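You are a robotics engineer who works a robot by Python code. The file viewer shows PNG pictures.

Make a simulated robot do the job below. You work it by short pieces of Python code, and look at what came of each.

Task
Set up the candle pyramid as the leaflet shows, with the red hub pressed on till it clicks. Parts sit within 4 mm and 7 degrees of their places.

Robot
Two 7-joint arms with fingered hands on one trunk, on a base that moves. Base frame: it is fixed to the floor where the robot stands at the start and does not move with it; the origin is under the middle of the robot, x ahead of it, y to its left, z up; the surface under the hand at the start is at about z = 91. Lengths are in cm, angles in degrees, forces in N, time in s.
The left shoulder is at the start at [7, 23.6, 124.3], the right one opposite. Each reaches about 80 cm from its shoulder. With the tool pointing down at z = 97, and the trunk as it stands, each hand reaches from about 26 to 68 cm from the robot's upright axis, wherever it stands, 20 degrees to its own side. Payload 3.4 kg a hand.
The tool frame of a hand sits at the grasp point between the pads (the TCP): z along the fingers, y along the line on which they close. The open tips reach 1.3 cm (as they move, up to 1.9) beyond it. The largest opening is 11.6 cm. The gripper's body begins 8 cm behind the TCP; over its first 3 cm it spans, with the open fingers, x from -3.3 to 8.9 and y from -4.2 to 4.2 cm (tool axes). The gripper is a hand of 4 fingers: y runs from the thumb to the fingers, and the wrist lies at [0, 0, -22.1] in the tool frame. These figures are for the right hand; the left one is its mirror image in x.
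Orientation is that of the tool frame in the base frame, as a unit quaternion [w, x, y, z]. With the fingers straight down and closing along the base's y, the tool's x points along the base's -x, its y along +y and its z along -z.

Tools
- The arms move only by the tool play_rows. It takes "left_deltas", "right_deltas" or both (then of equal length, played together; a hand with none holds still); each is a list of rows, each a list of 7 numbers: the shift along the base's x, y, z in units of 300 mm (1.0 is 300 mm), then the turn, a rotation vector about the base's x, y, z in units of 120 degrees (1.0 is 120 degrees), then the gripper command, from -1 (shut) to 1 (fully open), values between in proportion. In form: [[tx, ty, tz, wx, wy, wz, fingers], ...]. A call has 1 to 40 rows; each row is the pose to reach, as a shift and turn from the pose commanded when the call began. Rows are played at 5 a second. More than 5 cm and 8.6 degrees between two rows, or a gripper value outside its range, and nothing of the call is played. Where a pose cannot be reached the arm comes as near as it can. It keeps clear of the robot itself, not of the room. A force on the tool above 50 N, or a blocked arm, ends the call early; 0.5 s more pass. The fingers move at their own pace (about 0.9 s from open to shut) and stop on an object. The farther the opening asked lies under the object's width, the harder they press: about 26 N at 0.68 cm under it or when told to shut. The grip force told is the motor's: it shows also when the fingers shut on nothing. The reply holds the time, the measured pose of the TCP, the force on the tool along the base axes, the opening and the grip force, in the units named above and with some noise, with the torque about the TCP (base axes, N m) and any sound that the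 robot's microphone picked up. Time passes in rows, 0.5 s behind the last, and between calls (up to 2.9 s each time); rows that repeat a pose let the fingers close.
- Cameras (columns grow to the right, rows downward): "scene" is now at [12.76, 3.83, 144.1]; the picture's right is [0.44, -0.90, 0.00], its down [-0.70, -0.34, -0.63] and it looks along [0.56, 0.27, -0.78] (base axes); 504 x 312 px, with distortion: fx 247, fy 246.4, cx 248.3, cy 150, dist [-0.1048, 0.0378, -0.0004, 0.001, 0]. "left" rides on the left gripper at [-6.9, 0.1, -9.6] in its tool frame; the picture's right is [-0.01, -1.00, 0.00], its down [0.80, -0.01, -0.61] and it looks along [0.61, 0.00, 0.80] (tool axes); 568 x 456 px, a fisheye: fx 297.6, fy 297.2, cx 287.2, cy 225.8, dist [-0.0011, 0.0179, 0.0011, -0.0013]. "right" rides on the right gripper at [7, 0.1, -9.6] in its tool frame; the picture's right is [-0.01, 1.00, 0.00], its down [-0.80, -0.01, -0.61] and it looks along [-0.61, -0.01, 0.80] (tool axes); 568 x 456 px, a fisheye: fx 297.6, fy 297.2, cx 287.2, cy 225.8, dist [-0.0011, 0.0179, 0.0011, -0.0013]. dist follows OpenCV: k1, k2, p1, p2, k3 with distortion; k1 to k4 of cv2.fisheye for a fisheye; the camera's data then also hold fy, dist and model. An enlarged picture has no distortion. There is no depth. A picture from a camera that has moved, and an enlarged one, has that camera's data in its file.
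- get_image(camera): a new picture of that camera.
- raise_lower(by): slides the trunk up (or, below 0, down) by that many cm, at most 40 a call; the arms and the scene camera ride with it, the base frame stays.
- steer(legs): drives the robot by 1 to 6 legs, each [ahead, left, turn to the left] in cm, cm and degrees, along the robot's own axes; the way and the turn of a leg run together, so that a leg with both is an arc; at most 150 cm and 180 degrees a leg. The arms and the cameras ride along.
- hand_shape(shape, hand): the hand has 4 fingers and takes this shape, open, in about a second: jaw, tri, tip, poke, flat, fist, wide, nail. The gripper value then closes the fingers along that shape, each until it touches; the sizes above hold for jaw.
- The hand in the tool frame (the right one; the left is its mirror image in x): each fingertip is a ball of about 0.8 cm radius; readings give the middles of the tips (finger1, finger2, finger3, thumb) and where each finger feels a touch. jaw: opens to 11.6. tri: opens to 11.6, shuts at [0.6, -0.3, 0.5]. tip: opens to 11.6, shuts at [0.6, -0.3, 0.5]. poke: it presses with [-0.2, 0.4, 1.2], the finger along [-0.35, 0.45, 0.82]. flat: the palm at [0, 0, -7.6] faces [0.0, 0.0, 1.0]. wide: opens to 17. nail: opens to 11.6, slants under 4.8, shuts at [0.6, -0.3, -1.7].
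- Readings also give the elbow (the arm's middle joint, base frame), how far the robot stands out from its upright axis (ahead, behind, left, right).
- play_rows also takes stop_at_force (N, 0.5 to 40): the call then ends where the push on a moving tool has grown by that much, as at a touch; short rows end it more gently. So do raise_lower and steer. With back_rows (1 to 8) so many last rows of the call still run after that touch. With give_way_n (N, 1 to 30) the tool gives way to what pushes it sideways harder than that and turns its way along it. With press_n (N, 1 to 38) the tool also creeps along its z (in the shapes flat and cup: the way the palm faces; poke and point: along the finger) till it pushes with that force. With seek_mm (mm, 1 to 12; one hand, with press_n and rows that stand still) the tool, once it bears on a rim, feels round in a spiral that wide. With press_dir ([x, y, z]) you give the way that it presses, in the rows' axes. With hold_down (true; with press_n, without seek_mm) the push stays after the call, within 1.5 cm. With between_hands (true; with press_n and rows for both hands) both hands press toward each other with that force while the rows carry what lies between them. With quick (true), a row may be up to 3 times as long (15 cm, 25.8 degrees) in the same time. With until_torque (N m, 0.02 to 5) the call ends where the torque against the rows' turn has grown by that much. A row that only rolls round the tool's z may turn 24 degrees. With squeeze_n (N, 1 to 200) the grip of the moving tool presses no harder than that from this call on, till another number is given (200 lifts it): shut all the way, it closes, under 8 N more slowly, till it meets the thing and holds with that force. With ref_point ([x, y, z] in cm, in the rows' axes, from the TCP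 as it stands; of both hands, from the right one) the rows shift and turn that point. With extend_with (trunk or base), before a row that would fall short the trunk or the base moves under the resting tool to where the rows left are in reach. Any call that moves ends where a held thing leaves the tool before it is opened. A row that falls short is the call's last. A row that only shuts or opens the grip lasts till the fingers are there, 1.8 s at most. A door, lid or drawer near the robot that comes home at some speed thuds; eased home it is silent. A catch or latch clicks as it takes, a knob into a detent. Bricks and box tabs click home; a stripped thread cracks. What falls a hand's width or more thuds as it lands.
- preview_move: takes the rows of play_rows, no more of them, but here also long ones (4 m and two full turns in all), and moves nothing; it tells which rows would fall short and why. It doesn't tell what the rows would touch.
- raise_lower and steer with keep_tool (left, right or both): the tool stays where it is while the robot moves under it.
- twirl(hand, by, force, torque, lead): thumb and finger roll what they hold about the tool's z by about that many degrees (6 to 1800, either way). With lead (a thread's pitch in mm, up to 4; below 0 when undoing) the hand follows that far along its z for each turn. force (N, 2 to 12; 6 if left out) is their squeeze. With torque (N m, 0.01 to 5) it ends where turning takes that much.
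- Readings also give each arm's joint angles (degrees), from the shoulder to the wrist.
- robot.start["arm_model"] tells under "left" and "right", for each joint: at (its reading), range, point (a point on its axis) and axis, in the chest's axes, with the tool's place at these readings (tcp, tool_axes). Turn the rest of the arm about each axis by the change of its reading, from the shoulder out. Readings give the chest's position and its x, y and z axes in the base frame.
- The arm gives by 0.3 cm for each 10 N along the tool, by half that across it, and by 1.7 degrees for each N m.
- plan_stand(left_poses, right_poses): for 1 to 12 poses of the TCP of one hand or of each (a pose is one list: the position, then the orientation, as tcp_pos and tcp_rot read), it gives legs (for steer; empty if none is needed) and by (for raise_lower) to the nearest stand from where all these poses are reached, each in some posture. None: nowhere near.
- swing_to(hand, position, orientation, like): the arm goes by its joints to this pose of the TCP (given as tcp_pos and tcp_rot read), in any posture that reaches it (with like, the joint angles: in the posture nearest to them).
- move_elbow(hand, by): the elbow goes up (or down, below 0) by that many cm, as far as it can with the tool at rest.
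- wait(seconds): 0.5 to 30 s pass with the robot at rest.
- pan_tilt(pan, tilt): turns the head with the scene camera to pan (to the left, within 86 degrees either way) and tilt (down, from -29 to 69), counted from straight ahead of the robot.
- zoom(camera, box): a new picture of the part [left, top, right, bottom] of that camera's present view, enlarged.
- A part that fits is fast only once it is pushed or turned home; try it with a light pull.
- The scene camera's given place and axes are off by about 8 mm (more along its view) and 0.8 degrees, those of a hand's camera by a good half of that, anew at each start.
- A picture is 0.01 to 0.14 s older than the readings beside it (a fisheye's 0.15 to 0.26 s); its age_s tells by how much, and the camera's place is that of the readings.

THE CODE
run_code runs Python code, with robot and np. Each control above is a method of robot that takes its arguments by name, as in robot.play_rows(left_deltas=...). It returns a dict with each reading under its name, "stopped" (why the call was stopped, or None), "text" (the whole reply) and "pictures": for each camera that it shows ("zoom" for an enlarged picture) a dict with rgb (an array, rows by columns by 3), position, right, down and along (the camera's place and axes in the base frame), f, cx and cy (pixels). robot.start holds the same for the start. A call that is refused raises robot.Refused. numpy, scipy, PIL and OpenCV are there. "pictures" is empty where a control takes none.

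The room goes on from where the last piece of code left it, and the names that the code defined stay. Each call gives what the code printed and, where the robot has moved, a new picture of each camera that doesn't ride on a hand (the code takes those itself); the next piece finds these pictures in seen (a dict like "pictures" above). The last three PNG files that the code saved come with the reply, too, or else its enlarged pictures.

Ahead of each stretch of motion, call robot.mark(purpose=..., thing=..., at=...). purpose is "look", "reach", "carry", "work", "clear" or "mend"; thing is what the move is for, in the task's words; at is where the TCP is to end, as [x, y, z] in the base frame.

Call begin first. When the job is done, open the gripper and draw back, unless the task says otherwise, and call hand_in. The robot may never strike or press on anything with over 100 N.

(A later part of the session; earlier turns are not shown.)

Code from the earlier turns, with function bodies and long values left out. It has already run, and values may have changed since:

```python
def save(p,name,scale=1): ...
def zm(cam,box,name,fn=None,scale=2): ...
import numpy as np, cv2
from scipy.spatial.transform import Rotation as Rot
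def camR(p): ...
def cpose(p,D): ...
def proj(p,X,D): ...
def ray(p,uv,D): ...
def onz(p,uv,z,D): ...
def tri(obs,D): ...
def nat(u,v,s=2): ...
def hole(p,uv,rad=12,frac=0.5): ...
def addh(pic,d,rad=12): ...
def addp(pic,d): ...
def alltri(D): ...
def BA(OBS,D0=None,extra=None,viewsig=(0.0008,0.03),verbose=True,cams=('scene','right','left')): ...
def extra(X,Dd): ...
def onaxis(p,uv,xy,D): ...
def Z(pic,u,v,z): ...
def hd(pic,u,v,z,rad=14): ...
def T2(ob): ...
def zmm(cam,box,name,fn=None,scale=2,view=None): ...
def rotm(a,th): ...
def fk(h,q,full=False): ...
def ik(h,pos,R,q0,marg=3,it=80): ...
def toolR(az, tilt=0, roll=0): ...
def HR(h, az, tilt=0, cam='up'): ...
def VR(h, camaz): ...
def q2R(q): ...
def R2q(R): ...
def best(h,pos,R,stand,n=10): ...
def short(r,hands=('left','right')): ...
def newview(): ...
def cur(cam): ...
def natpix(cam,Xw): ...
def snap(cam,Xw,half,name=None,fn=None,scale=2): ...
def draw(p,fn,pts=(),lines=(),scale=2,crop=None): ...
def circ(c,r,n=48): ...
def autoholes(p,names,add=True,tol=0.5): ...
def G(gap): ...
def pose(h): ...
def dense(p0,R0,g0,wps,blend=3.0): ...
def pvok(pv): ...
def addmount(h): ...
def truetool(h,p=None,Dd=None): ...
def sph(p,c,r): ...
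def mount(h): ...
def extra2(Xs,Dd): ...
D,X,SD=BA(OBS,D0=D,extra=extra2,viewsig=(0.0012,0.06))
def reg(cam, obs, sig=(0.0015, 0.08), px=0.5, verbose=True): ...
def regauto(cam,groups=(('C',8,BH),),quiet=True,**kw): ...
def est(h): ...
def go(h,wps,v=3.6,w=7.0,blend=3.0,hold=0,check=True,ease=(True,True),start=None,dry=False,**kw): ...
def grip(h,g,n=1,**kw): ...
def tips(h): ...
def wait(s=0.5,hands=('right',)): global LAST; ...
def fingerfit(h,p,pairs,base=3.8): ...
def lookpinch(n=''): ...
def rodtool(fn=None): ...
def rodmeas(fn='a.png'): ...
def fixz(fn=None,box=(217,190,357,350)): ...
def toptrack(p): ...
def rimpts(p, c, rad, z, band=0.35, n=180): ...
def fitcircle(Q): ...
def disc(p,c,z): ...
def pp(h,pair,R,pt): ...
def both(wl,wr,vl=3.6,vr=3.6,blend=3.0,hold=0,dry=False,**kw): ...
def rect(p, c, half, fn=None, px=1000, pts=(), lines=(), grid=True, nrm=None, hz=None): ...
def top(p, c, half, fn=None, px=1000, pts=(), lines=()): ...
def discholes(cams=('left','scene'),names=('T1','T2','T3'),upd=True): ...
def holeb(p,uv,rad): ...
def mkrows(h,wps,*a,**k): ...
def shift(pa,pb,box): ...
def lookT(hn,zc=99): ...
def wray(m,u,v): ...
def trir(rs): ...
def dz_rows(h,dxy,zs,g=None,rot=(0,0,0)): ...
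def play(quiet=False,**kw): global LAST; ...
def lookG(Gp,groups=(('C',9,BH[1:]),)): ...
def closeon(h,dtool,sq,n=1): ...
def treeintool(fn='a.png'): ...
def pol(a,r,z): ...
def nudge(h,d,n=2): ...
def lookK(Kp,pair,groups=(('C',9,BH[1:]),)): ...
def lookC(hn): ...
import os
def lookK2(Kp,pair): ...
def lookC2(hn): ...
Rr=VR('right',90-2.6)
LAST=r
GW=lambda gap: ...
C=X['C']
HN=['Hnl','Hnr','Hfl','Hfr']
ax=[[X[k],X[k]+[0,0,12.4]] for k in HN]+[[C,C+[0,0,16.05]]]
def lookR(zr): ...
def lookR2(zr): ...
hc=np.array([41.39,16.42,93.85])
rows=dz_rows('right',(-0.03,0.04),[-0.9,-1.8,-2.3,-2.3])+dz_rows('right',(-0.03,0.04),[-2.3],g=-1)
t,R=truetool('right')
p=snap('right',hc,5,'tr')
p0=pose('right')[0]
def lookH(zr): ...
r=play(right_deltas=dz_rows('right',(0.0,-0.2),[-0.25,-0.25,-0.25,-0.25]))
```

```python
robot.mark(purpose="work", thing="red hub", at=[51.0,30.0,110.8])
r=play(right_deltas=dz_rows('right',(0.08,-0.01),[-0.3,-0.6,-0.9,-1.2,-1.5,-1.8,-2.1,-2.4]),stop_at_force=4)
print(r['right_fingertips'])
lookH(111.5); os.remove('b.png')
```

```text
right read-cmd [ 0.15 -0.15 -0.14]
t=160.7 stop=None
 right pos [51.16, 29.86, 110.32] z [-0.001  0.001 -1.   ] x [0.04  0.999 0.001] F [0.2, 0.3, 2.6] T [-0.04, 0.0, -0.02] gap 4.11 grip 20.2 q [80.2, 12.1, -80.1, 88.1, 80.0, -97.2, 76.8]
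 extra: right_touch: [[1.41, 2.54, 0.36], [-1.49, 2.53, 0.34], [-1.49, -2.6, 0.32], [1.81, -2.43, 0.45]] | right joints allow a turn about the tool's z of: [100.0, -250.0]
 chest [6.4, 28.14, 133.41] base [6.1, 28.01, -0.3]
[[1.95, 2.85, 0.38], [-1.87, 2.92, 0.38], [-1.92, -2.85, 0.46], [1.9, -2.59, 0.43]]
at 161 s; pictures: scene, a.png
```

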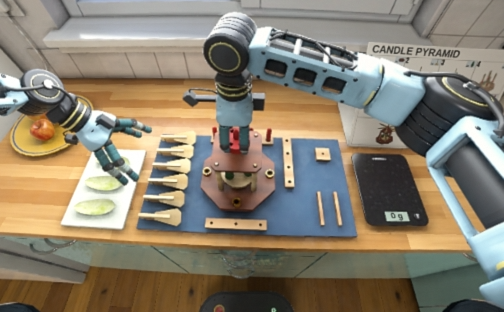

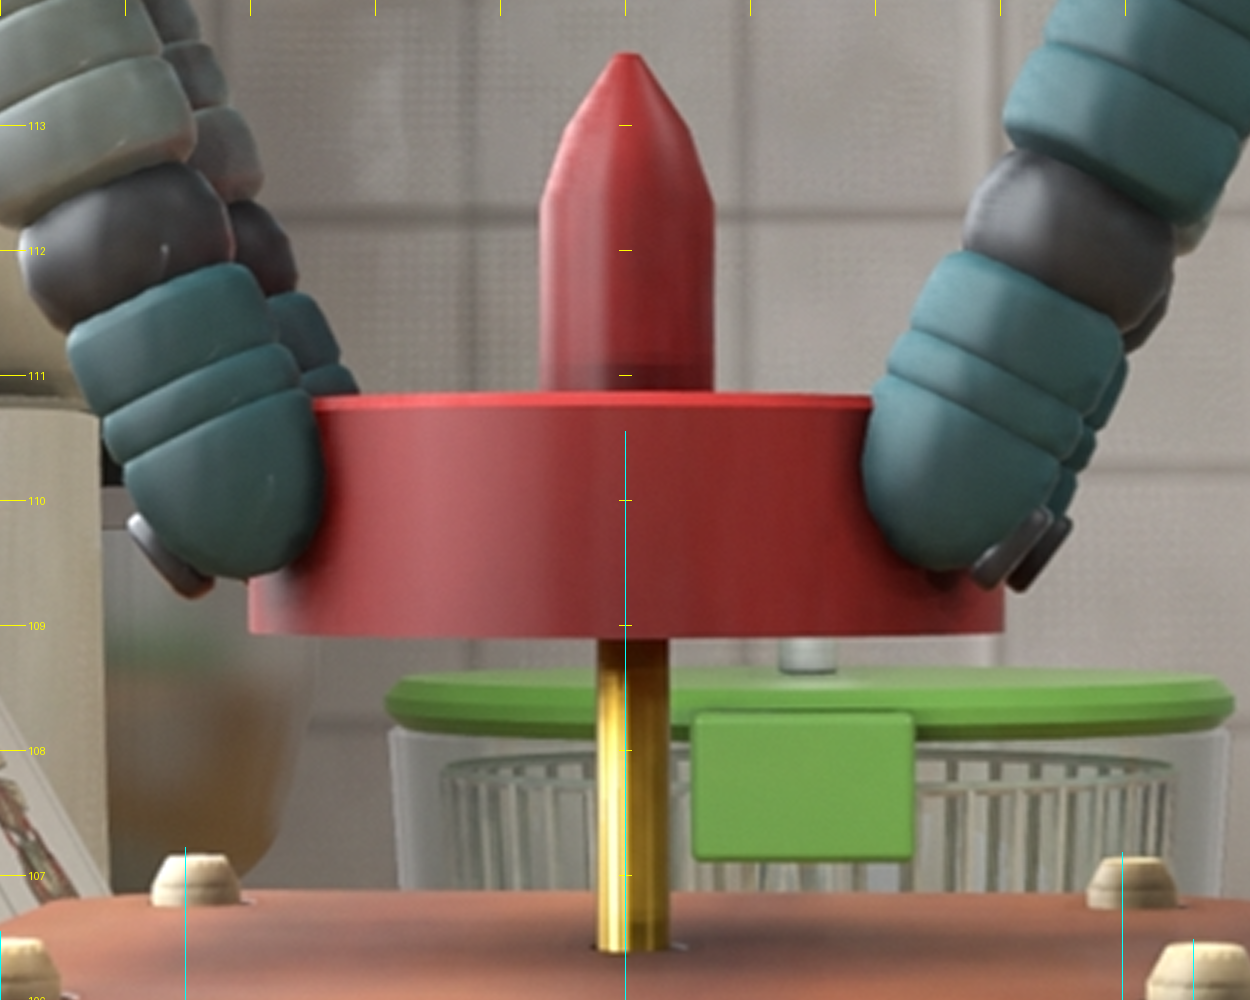

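```python
r=play(right_deltas=dz_rows('right',(0,0),[0]*7),press_n=18,squeeze_n=30)
print(r['text'])
lookH(111.5); os.remove('b.png')
```

```text
right read-cmd [0. 0. 0.]
t=162.2 stop=None
 right pos [51.09, 30.04, 110.18] z [ 0.001  0.001 -1.   ] x [0.037 0.999 0.001] F [-0.4, -0.5, 16.6] T [-0.09, 0.11, 0.11] gap 4.12 grip 26.8 q [79.9, 11.9, -80.2, 87.6, 79.7, -97.0, 76.4]
 extra: left_mean force: [-0.19, -0.16, -0.18] | right_mean force: [-0.1, -0.41, 13.46] | right_touch: [[1.61, 2.56, 0.43], [-1.54, 2.45, 0.38], [-1.48, -2.5, 0.41], [1.81, -2.4, 0.38]] | right joints allow a turn about the tool's z of: [100.0, -250.0] | heard: snap
 chest [6.15, 28.09, 133.36] base [6.1, 28.01, -0.3]
time: 162.2
left_tcp_pos: [50.63, 53.86, 104.96]
left_tcp_rot: [0.182, 0.684, -0.683, 0.182]
left_contact_force: [0.1, 0.6, 0.8]
left_mean force: [-0.19, -0.16, -0.18]
left_wrist_torque: [-0.01, -0.01, -0.03]
left_finger_gap: 11.6
left_gripper_force: 0.1
left_shape: jaw
left_fingertips: [[-1.88, 6.59, 0.55], [1.91, 6.59, 0.54], [1.97, -6.62, 0.49], [-1.96, -6.57, 0.49]]
left_joint angles: [-50.6, 123.5, 21.5, 102.0, -35.5, 46.1, 2.5]
left_elbow: [27.19, 73.8, 141.34]
right_tcp_pos: [51.09, 30.04, 110.18]
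right_tcp_rot: [0.0, 0.72, 0.694, 0.001]
right_contact_force: [-0.4, -0.5, 16.6]
right_mean force: [-0.1, -0.41, 13.46]
right_wrist_torque: [-0.09, 0.11, 0.11]
right_finger_gap: 4.12
right_gripper_force: 26.8
right_shape: wide
right_fingertips: [[1.91, 2.84, 0.43], [-1.93, 2.76, 0.36], [-1.92, -2.85, 0.46], [1.9, -2.47, 0.29]]
right_touch: [[1.61, 2.56, 0.43], [-1.54, 2.45, 0.38], [-1.48, -2.5, 0.41], [1.81, -2.4, 0.38]]
right_joint angles: [79.9, 11.9, -80.2, 87.6, 79.7, -97.0, 76.4]
right_elbow: [39.92, 1.44, 129.2]
right joints allow a turn about the tool's z of: [100.0, -250.0]
trunk travel left (down, up): [-84.0, 10.0]
robot x, y, heading: [6.1, 28.01, -0.3]
stands out: [52.3, 26.3, 53.5, 32.6]
chest position: [6.15, 28.09, 133.36]
chest axes: [[1.0, 0.0007, -0.001], [-0.0007, 1.0, -0.0011], [0.001, 0.0011, 1.0]]
head pan, tilt: [0.1, 55.9]
heard: snap
at 162 s; pictures: scene, a.png
```

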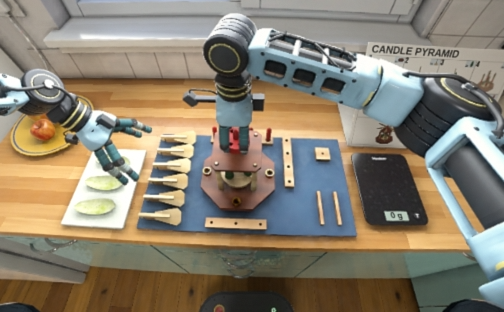

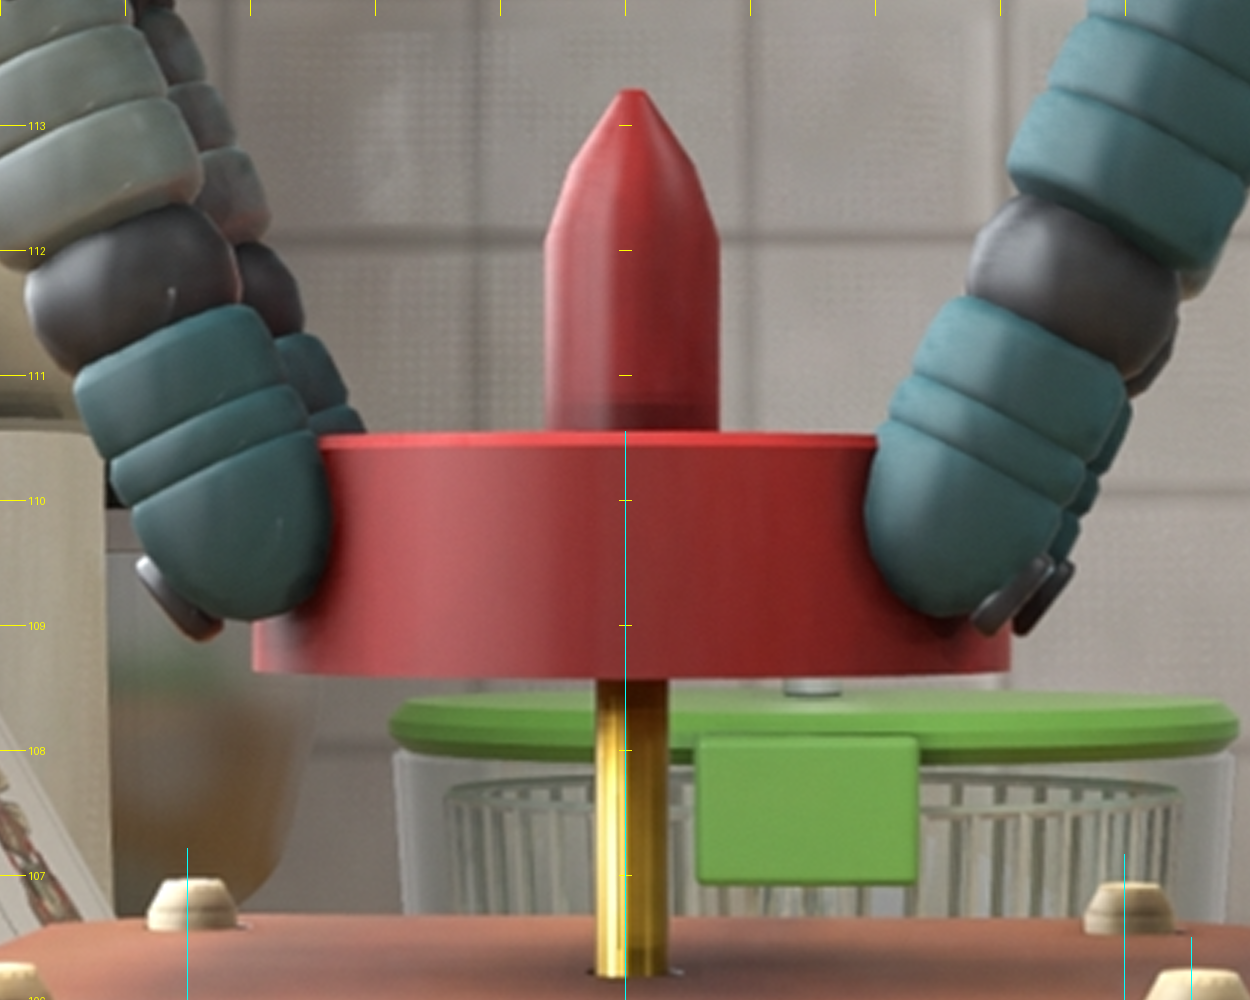

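```python
newview()
p=snap('left',C+[0,0,8],11,'tl'); rect(p,C+[0,0,8],6,'a.png',hz=9,px=1000)
r=play(right_deltas=dz_rows('right',(0,0),[0.15,0.3,0.45,0.45,0.45]),stop_at_force=5)
p=snap('left',C+[0,0,8],11,'tl'); m=rect(p,C+[0,0,8],6,'b.png',hz=9,px=1000)
```

```text
right read-cmd [-0.01 -0.04 -0.42]
t=163.4 stop=None
 right pos [51.08, 30.0, 110.21] z [ 0.001  0.001 -1.   ] x [0.04  0.999 0.001] F [-0.4, -0.6, 7.0] T [-0.06, 0.03, 0.02] gap 4.12 grip 25.8 q [80.0, 12.1, -80.1, 88.0, 79.8, -97.2, 76.7]
 extra: left_mean force: [0.34, -0.04, 0.49] | right_mean force: [-0.32, -0.89, 7.58] | right_touch: [[1.53, 2.44, 0.42], [-1.48, 2.51, 0.51], [-1.55, -2.43, 0.4], [1.84, -2.42, 0.33]] | right joints allow a turn about the tool's z of: [100.0, -250.0]
 chest [6.36, 28.05, 133.39] base [6.1, 28.01, -0.3]
at 163 s; pictures: scene, a.png, b.png
```

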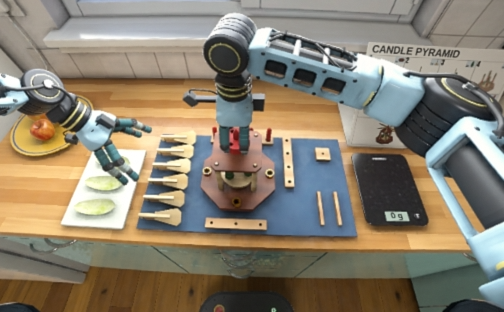

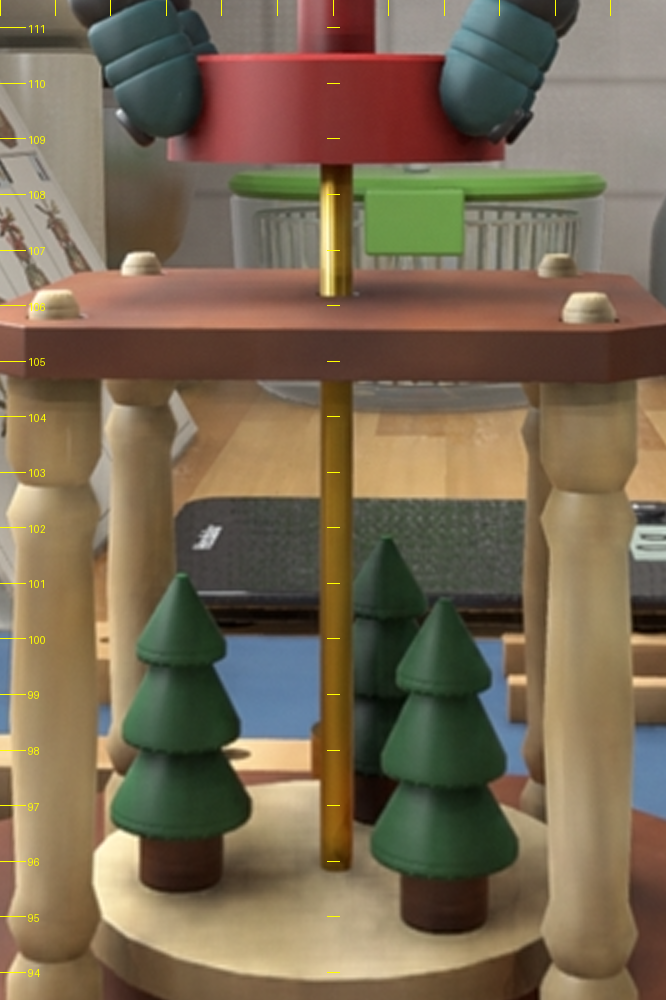

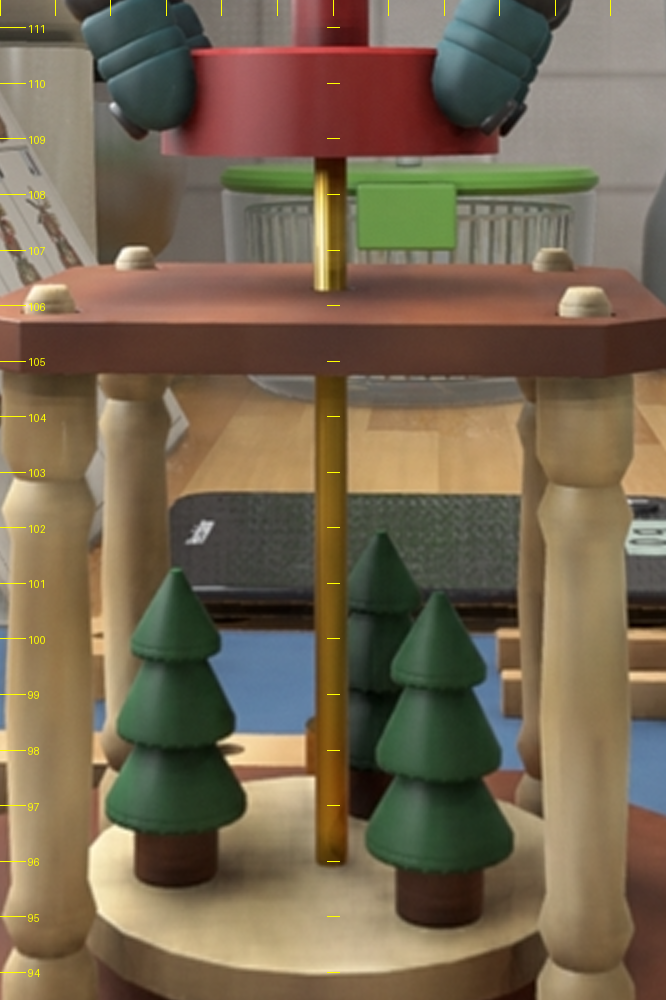

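```python
r=play(right_deltas=dz_rows('right',(0,0),[0.35,0.7,0.7,0.7,0.7]))
p=snap('left',C+[0,0,8],11,'tl'); m=rect(p,C+[0,0,8],6,'b.png',hz=9,px=1000)
```

```text
right read-cmd [ 0.02 -0.1  -0.77]
t=164.5 stop=None
 right pos [51.11, 29.94, 110.56] z [ 0.  0. -1.] x [0.04  0.999 0.   ] F [-0.1, 0.2, -0.9] T [-0.01, 0.07, 0.04] gap 4.12 grip 26.0 q [80.3, 12.0, -79.8, 88.0, 80.1, -97.6, 76.8]
 extra: left_mean force: [0.17, -0.13, -0.33] | right_mean force: [-0.43, 0.03, -1.14] | right_touch: [[1.6, 2.52, 0.38], [-1.48, 2.51, 0.38], [-1.51, -2.48, 0.4], [1.77, -2.38, 0.26]] | right joints allow a turn about the tool's z of: [100.0, -250.0]
 chest [6.41, 28.16, 133.37] base [6.1, 28.01, -0.3]
at 165 s; pictures: scene, b.png
```

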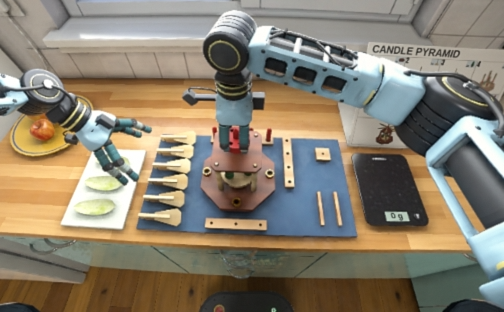

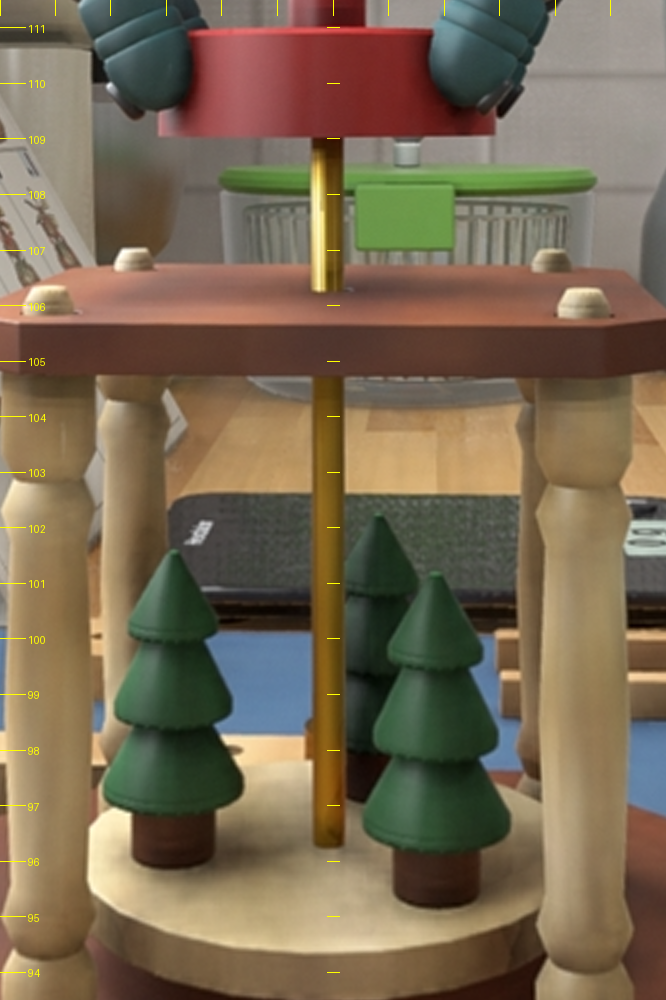

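```python
r=play(right_deltas=dz_rows('right',(-0.03,0.03),[-0.2,-0.38,-0.38]))
robot.mark(purpose="clear", thing="red hub", at=[51.1,30.0,115.0])
r=grip('right',GW(7.0),n=1)
p=snap('left',np.array([49.6,50,94.5]),8,'tl'); draw(p,'a.png')
p=snap('scene',np.array([49.6,49.5,94.5]),7,'ts'); draw(p,'b.png')
p=snap('scene',np.array([42,49.5,94.5]),7,'ts'); draw(p,'c.png')
```

```text
right read-cmd [ 0.09 -0.16 -0.72]
t=165.2 stop=None
 right pos [51.15, 29.91, 110.23] z [ 0.  0. -1.] x [0.04  0.999 0.   ] F [-0.8, -1.2, -0.1] T [-0.01, 0.06, 0.0] gap 4.12 grip 25.8 q [79.9, 12.0, -80.0, 88.1, 79.7, -97.3, 76.9]
 extra: right_touch: [[1.6, 2.54, 0.38], [-1.44, 2.47, 0.4], [-1.52, -2.49, 0.4], [1.73, -2.35, 0.37]] | right joints allow a turn about the tool's z of: [100.0, -250.0]
 chest [6.42, 28.16, 133.38] base [6.1, 28.01, -0.3]
  right read-cmd [ 0.09 -0.15 -0.72]
t=166.4 stop=None
 right pos [51.15, 29.92, 110.23] z [-0.001  0.001 -1.   ] x [0.04  0.999 0.001] F [-0.4, -1.0, 0.7] T [0.02, 0.01, 0.01] gap 7.03 grip 0.1 q [79.9, 12.0, -80.0, 88.1, 79.7, -97.3, 76.9]
 extra: left_mean force: [0.0, -0.07, -0.03] | right_mean force: [-0.2, -0.05, 0.33] | right joints allow a turn about the tool's z of: [100.0, -250.0]
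 chest [6.41, 28.16, 133.37] base [6.1, 28.01, -0.3]
at 166 s; pictures: scene, a.png, b.png, c.png
```

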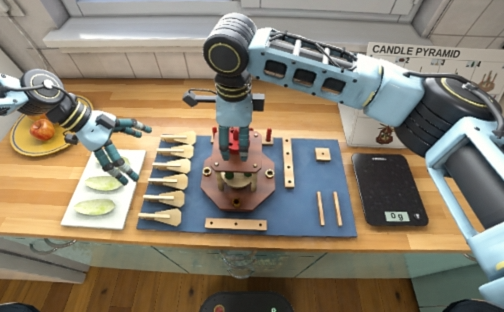

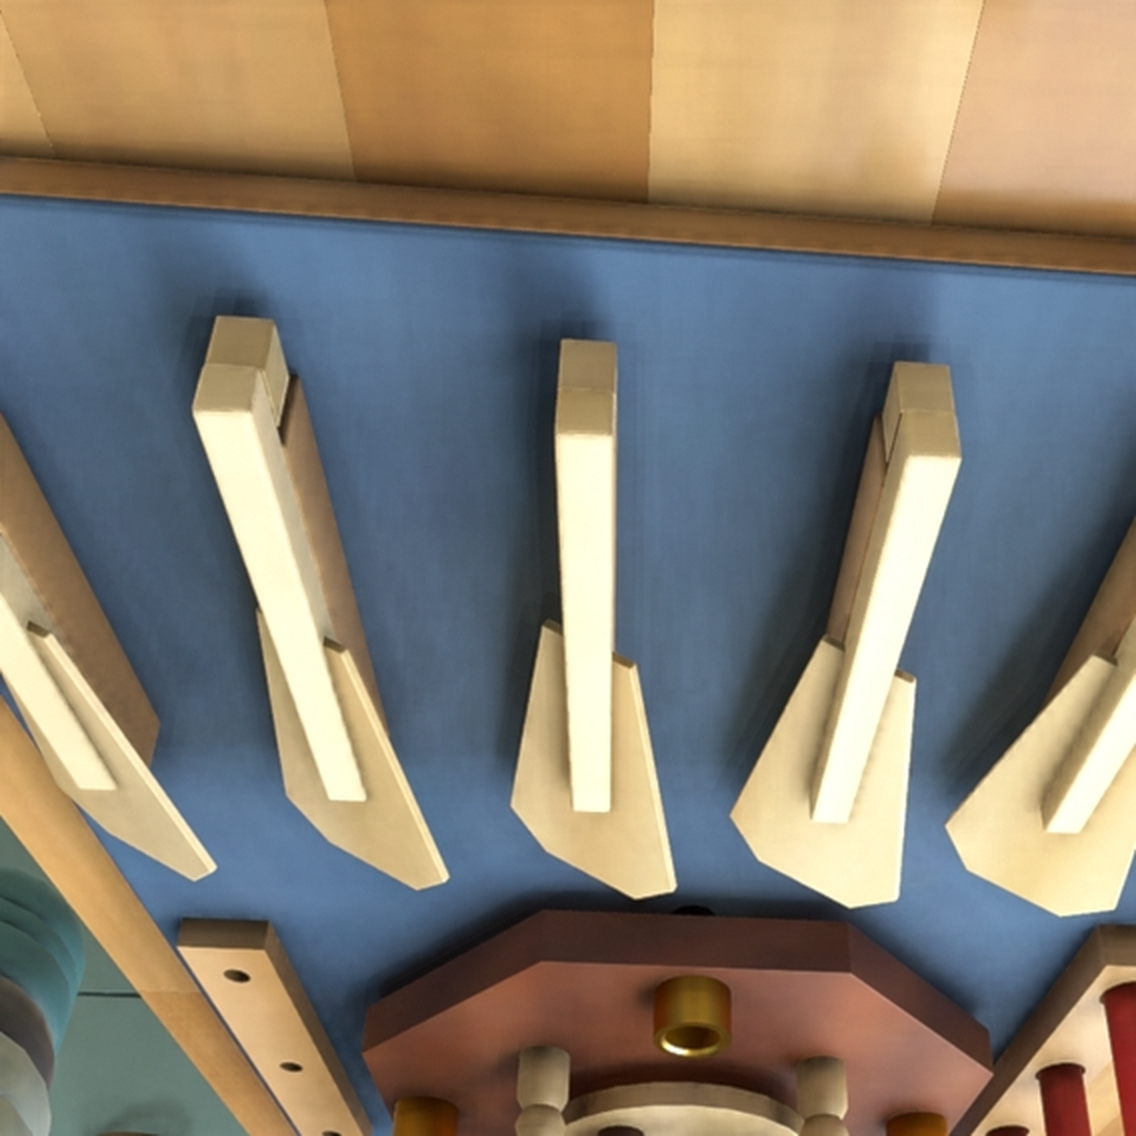

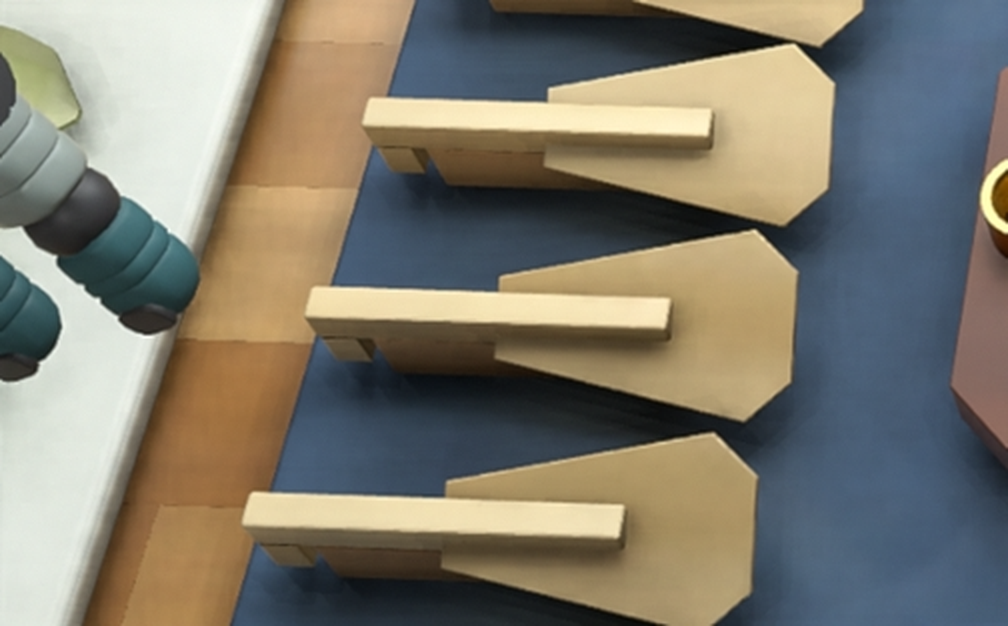

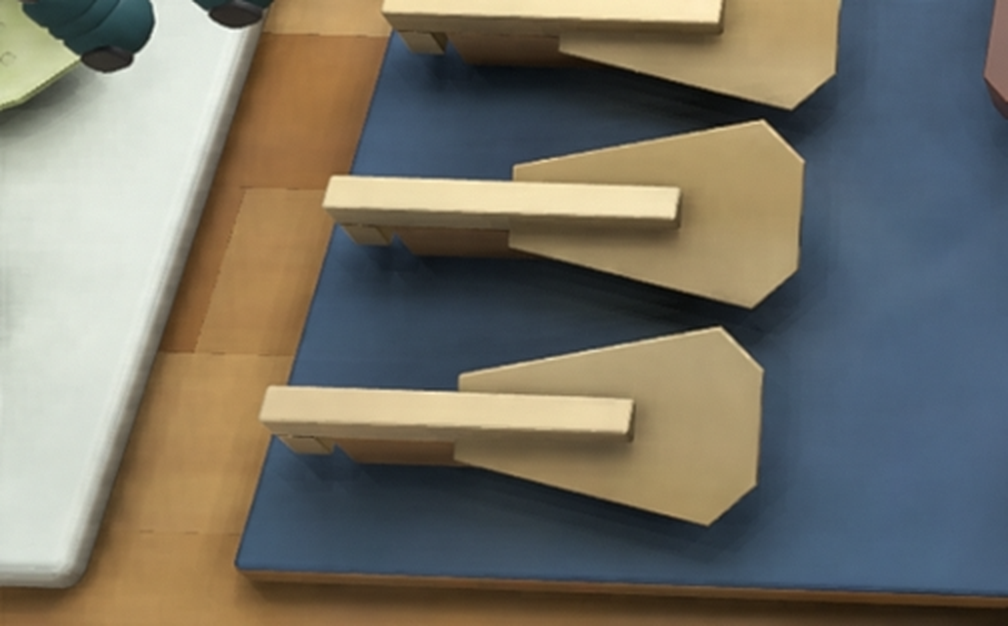

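```python
q=np.array(LAST['left_joint angles']); print(fk('left',q), pose('left'), LAST['chest position'])
am=robot.start['arm_model']['left']
print(am if len(str(am))<3000 else str(am)[:3000])
import dis
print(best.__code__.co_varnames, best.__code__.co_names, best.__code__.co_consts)
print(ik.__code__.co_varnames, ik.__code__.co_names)
```

```text
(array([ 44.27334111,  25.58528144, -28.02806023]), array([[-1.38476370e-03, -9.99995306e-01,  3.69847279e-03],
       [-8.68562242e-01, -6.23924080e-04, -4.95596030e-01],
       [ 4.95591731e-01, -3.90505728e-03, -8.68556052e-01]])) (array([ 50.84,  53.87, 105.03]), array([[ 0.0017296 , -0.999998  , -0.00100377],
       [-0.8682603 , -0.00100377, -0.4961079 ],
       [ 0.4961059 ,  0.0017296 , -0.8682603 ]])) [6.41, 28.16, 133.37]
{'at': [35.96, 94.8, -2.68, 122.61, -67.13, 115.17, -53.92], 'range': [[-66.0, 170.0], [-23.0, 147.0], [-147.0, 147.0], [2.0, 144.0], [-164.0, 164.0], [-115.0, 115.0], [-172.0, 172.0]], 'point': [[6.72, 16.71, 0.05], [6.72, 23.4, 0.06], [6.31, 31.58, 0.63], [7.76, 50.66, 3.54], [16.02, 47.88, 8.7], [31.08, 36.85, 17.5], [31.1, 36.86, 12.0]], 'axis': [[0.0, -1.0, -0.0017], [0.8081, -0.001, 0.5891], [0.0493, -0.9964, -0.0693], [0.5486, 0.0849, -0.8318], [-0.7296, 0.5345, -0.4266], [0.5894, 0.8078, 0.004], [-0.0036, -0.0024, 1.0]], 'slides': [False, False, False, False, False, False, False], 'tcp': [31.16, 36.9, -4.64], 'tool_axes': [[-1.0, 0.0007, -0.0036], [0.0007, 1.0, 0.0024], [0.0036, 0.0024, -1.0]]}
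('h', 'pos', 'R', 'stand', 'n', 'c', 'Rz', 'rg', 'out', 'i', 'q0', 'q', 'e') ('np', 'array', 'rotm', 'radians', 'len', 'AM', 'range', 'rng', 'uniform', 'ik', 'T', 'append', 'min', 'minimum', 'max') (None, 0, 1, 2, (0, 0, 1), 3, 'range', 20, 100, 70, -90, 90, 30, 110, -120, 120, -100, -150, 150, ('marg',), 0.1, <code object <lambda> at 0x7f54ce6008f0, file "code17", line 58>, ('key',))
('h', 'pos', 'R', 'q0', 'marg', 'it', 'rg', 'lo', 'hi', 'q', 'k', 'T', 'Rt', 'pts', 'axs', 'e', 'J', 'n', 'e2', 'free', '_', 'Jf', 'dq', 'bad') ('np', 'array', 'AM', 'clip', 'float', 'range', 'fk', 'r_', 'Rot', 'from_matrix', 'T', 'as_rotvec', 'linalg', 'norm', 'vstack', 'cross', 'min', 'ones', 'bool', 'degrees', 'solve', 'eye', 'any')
at 166 s; pictures: none, as the robot has not moved
```

```python
CH=np.array(LAST['chest position'])
RG=np.array(am['range'])
def sols(h,pos,R,ch=None,n=40,seed=0):
    ch=CH if ch is None else ch
    rg=np.array(robot.start['arm_model'][h]['range']); rs=np.random.default_rng(seed); out=[]
    for i in range(n):
        q0=rs.uniform(rg[:,0]+10,rg[:,1]-10)
        q,e=ik(h,np.array(pos)-ch,R,q0)[:2]
        if np.max(e)<0.1:
            mg=np.min(np.minimum(q-rg[:,0],rg[:,1]-q)); out.append((round(mg),np.round(q).astype(int).tolist()))
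    return sorted(out,key=lambda a:-a[0])
def Rb(a,tilt=30,h='left'): return HR(h,a+180,tilt,'up')
print(Rb(-92.6).round(2))
def u(a): return np.array([np.cos(np.radians(a)),np.sin(np.radians(a)),0])
for nm,pt,a in [('b1',[39.7,52.4,94.5],-92.6),('b3',[49.5,52,94.5],-92.6),('b6',[64.2,51.4,94.5],-92.6)]+[('h%d'%a,np.array([C[0],C[1],111.0])+3.65*u(a),a) for a in (-92.6,-32.6,27.4,87.4,147.4,207.4)]:
    R=Rb(a); s=sols('left',pp('left','f',R,pt),R); print(nm,len(s),s[:3])
```

```text
[[ 0.04  1.   -0.02]
 [ 0.87 -0.05 -0.5 ]
 [-0.5  -0.   -0.87]]
b1 20 [(25, [-13, 59, -10, 119, 80, -73, 22]), (25, [60, 81, -94, 119, 99, -47, 22]), (22, [88, 80, -125, 119, 103, -42, 21])]
b3 15 [(46, [45, 64, -67, 98, 98, -62, 19]), (46, [59, 65, -85, 98, 104, -56, 18]), (39, [22, 54, -35, 98, 84, -76, 19])]
b6 16 [(42, [64, 33, -76, 45, 106, -73, 0]), (40, [61, 32, -67, 45, 99, -75, 1]), (35, [56, 30, -54, 45, 88, -80, 1])]
h-92 14 [(42, [73, 29, -74, 100, -91, 73, -116]), (41, [71, 29, -72, 100, -92, 74, -116]), (32, [62, 25, -60, 100, 80, -83, 63])]
h-32 17 [(34, [73, 28, -76, 110, -124, 79, -43]), (28, [62, 25, -65, 110, -131, 87, -49]), (26, [59, 23, -62, 110, -133, 89, -51])]
h27 7 [(18, [92, 17, -95, 102, -117, 97, 21]), (17, [127, 3, -130, 102, -86, 63, 28]), (13, [89, 18, -93, 102, 61, -98, -159])]
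h87 3 [(5, [95, 8, -100, 84, -93, 110, 72]), (3, [93, 8, -97, 84, 85, -112, -108]), (3, [94, 8, -98, 84, -95, 112, 72])]
h147 6 [(15, [104, 5, -113, 73, 125, -100, -61]), (6, [121, -8, -141, 73, -27, 87, 104]), (3, [90, 9, -93, 73, 107, -112, -55])]
h207 10 [(21, [81, 20, -82, 82, 111, -94, 1]), (16, [75, 18, -73, 82, 104, -99, 3]), (14, [117, 9, -131, 82, -22, 70, 158])]
at 166 s; pictures: none, as the robot has not moved
```

```python
def handpts(T,R,h='left'):
    s=-1 if h=='left' else 1
    P_=[[x,y,z] for x in (-3.3,3.3) for y in (-7.4,7.4) for z in (1.3,-8)]+[[s*8.9,0,-8],[s*8.9,0,-12],[0,0,-22]]
    return T+np.array(P_)@R.T
def jpath(h,q0,q1,n=11):
    for s in np.linspace(0,1,n):
        T,R=fk(h,q0+(q1-q0)*s); T=T+CH; Pn=handpts(T,R,h)
        print(round(s,1),T.round(1),R[:,2].round(2),'min',Pn.min(0).round(1),'max',Pn.max(0).round(1))
q0=np.array(LAST['left_joint angles'])
R=Rb(-92.6); hov=pp('left','f',R,[49.5,52,101])
for like in ([45,64,-67,98,98,-62,19],[-13,59,-10,119,80,-73,22],[0,70,-20,100,70,-80,22]):
    q1=ik('left',hov-CH,R,np.array(like,float))[0]; print(q1.round()); jpath('left',q0,q1)
Rp=HR('right',-90,45,'down'); print(sols('right',[49,4,110],Rp)[:5])
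```

```text
[ 50.  68. -64. 104. 101. -68.  24.]
0.0 [ 50.7  53.7 105.3] [ 0.   -0.5  -0.87] min [ 43.2  50.2 102.5] max [ 58.1  67.4 124.5]
0.1 [ 55.9  56.  109.5] [ 0.31 -0.59 -0.75] min [ 45.8  50.  105.8] max [ 64.   69.3 125.9]
0.2 [ 60.4  60.3 113.4] [ 0.59 -0.54 -0.6 ] min [ 47.4  52.9 109.8] max [ 67.7  72.2 126.5]
0.3 [ 63.2  66.1 115.9] [ 0.79 -0.39 -0.47] min [ 45.7  58.6 111.4] max [ 68.5  76.1 126.2]
0.4 [ 64.1  71.6 116. ] [ 0.89 -0.19 -0.42] min [ 44.6  63.4 110. ] max [ 67.   81.  125.2]
0.5 [ 63.5  75.2 113.6] [ 0.89 -0.02 -0.46] min [ 44.   67.4 106.5] max [ 68.   83.2 123.8]
0.6 [ 62.1  75.6 109.4] [ 0.81  0.04 -0.59] min [ 44.3  67.4 102.1] max [ 67.9  82.2 122.3]
0.7 [ 60.1  72.3 104.9] [ 0.68 -0.01 -0.74] min [45.2 63.7 98.6] max [ 66.9  77.2 121.1]
0.8 [ 57.6  65.9 101.7] [ 0.5  -0.16 -0.85] min [46.7 58.4 96.4] max [ 65.   70.7 120.5]
0.9 [ 54.1  58.1 100.7] [ 0.26 -0.35 -0.9 ] min [44.7 52.5 96.5] max [ 61.7  65.8 120.5]
1.0 [ 49.4  50.6 102.3] [-0.02 -0.5  -0.87] min [41.9 46.7 99.5] max [ 57.1  61.6 121.4]
[ 19.  50. -21. 104.  82. -89.  25.]
0.0 [ 50.7  53.7 105.3] [ 0.   -0.5  -0.87] min [ 43.2  50.2 102.5] max [ 58.1  67.4 124.5]
0.1 [ 57.   55.3 109.7] [ 0.35 -0.6  -0.72] min [ 46.7  49.2 105.7] max [ 64.9  68.6 125.6]
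0.2 [ 62.2  59.6 114.1] [ 0.65 -0.53 -0.54] min [ 47.8  52.1 110.1] max [ 69.2  71.3 126. ]
0.3 [ 65.3  66.  117.1] [ 0.86 -0.34 -0.39] min [ 46.4  58.4 112.1] max [ 70.1  75.8 125.7]
0.4 [ 66.   72.5 117.4] [ 0.94 -0.09 -0.34] min [ 45.4  64.3 111.6] max [ 68.5  81.2 125.4]
0.5 [ 64.8  77.  114.7] [ 0.91  0.11 -0.4 ] min [ 44.8  68.4 107.7] max [ 69.3  85.  124.4]
0.6 [ 62.7  78.1 109.9] [ 0.81  0.19 -0.56] min [ 44.9  68.1 102.7] max [ 68.4  84.7 122.2]
0.7 [ 60.1  74.9 104.8] [ 0.66  0.13 -0.74] min [45.6 64.6 98.4] max [ 66.6  79.6 121.1]
0.8 [ 57.2  68.1 101.1] [ 0.47 -0.06 -0.88] min [46.8 59.6 96.2] max [ 64.3  72.  120.4]
0.9 [ 53.8  59.2 100.2] [ 0.25 -0.3  -0.92] min [44.6 53.1 96.2] max [ 61.3  65.8 120.4]
1.0 [ 49.4  50.6 102.3] [-0.02 -0.5  -0.87] min [41.9 46.7 99.5] max [ 57.1  61.6 121.4]
[ 19.  51. -21. 104.  83. -89.  25.]
0.0 [ 50.7  53.7 105.3] [ 0.   -0.5  -0.87] min [ 43.2  50.2 102.5] max [ 58.1  67.4 124.5]
0.1 [ 57.   55.3 109.7] [ 0.35 -0.6  -0.72] min [ 46.7  49.2 105.7] max [ 64.9  68.6 125.6]
0.2 [ 62.2  59.6 114.1] [ 0.65 -0.53 -0.54] min [ 47.8  52.1 110.1] max [ 69.1  71.3 126. ]
0.3 [ 65.2  65.9 117.1] [ 0.85 -0.34 -0.39] min [ 46.4  58.4 112.1] max [ 70.1  75.8 125.7]
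0.4 [ 66.   72.4 117.3] [ 0.94 -0.1  -0.34] min [ 45.4  64.2 111.6] max [ 68.5  81.2 125.4]
0.5 [ 64.8  77.  114.7] [ 0.91  0.1  -0.4 ] min [ 44.8  68.4 107.7] max [ 69.3  84.9 124.4]
0.6 [ 62.7  78.  109.9] [ 0.81  0.19 -0.56] min [ 44.9  68.1 102.7] max [ 68.4  84.6 122.2]
0.7 [ 60.1  74.8 104.8] [ 0.66  0.13 -0.74] min [45.6 64.6 98.4] max [ 66.7  79.5 121.1]
0.8 [ 57.2  68.  101.1] [ 0.48 -0.06 -0.88] min [46.8 59.6 96.2] max [ 64.4  72.  120.4]
0.9 [ 53.8  59.2 100.2] [ 0.25 -0.3  -0.92] min [44.6 53.1 96.2] max [ 61.3  65.8 120.5]
1.0 [ 49.4  50.6 102.3] [-0.02 -0.5  -0.87] min [41.9 46.7 99.5] max [ 57.1  61.6 121.4]
[(40, [36, 75, -42, 104, -61, 72, 16]), (39, [94, 79, -108, 104, -47, 62, 8]), (38, [94, 79, -109, 104, -47, 62, 9]), (30, [102, 78, -117, 104, -45, 61, 7]), (17, [-49, 111, 26, 104, -30, 54, -3])]
at 166 s; pictures: none, as the robot has not moved
```

```python
def ph(p,uv): return uv
pl=snap('left',np.array([49.6,52.5,94.2]),2.6,'tl'); draw(pl,'a.png')
ps=snap('scene',np.array([49.6,52.0,94.2]),3.2,'ts'); draw(ps,'b.png')
print(pl['f'],ps['f'])
# preview the turns from the present posture
def Rd(a,tilt=30): return HR('left',a+180,tilt,'down')
def prev(h,wps):
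    p0,R0=pose(h); rows=[]
    for pos,R in wps:
        rows.append([*((np.array(pos)-p0)/30),*(Rot.from_matrix(R@R0.T).as_rotvec(degrees=True)/120),1.0])
    r=robot.preview_move(**{h+'_deltas':rows}); print(r['text']); return r
pk=pp('left','n',Rd(-92.6),[49.5,52,94.5])
for seq in ([-92.6],[-62.6,-32.6],[-122.6,-152.6],[-122.6,-152.6,-182.6,-212.6],[-122.6,-152.6,-182.6,-212.6,-242.6,-272.6],[-122.6,-152.6,-182.6,-212.6,-242.6,-272.6,-302.6,-332.6]):
    a=seq[-1]; fin=np.array([C[0],C[1],116.0])+3.65*u(a); st=np.array([49.5,50,110])
    w=[(pk,Rd(-92.6)),(pp('left','n',Rd(-92.6),st),Rd(-92.6))]+[(pp('left','n',Rd(b),st+(fin-st)*(i+1)/len(seq)),Rd(b)) for i,b in enumerate(seq)]+[(pp('left','n',Rd(a),fin-[0,0,5]),Rd(a))]
    print(a); 
    try: prev('left',w)
    except Exception as e: print(e)
```

```text
1571.5 3284.9
-92.6
left hand would fall short: row 3, 4 (row 3: the arm would meet the other arm; short by 5.8 cm and 0.0 degrees; the last pose is in reach with the trunk moved by -20.0 cm; with extend_with the robot looks for a place from which the rows are in reach)
left fingertips at the last pose, as now bent (base frame): [[44.3, 26.6, 110.8], [44.1, 23.3, 112.8], [57.3, 22.7, 112.8], [57.5, 26.0, 110.9]]
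-32.6
left hand would fall short: row 4, 5 (row 4: the arm would meet the other arm; short by 4.8 cm and 13.0 degrees; the last pose is in reach with the trunk moved by -25.0 cm; with extend_with the robot looks for a place from which the rows are in reach)
left fingertips at the last pose, as now bent (base frame): [[50.6, 22.4, 110.8], [53.4, 20.6, 112.8], [60.5, 31.8, 112.8], [57.7, 33.5, 110.9]]
-152.6
left hand would fall short: row 4, 5 (row 4: joint 1, 2 at its end (1 is at the shoulder); short by 6.6 cm and 18.0 degrees; the last pose is in reach with the trunk moved by -25.0 cm; with extend_with the robot looks for a place from which the rows are in reach)
left fingertips at the last pose, as now bent (base frame): [[44.7, 34.1, 110.8], [41.8, 32.6, 112.8], [47.9, 20.9, 112.8], [50.8, 22.4, 110.9]]
-212.6
left hand would fall short: row 5, 6, 7 (row 5: joint 1, 2 at its end (1 is at the shoulder); short by 3.7 cm and 27.0 degrees; no clear posture reaches the last pose from here; it does with the base -7.1 cm ahead and -7.1 to the left; it does with the tool turned by [-22.0, 14.0, 15.0] degrees about the base axes; with extend_with the robot looks for a place from which the rows are in reach)
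left fingertips at the last pose, as now bent (base frame): [[51.5, 37.5, 110.8], [48.7, 39.3, 112.8], [41.6, 28.2, 112.8], [44.4, 26.4, 110.9]]
-272.6
left hand would fall short: row 5, 6, 7, 8, 9 (row 5: joint 1, 2 at its end (1 is at the shoulder); short by 1.7 cm and 22.0 degrees; the last pose is in reach with the trunk moved by -20.0 cm; with extend_with the robot looks for a place from which the rows are in reach)
left fingertips at the last pose, as now bent (base frame): [[57.8, 33.3, 110.8], [58.0, 36.6, 112.8], [44.8, 37.2, 112.8], [44.6, 34.0, 110.9]]
-332.6
left hand would fall short: row 5, 6, 7, 8, 9, 10, 11 (row 5: joint 1, 2 at its end (1 is at the shoulder); short by 1.4 cm and 23.0 degrees; the last pose is in reach with the trunk moved by -20.0 cm; with extend_with the robot looks for a place from which the rows are in reach)
left fingertips at the last pose, as now bent (base frame): [[57.4, 25.8, 110.8], [60.3, 27.3, 112.8], [54.2, 39.0, 112.8], [51.3, 37.5, 110.9]]
at 166 s; pictures: scene, a.png, b.png
```

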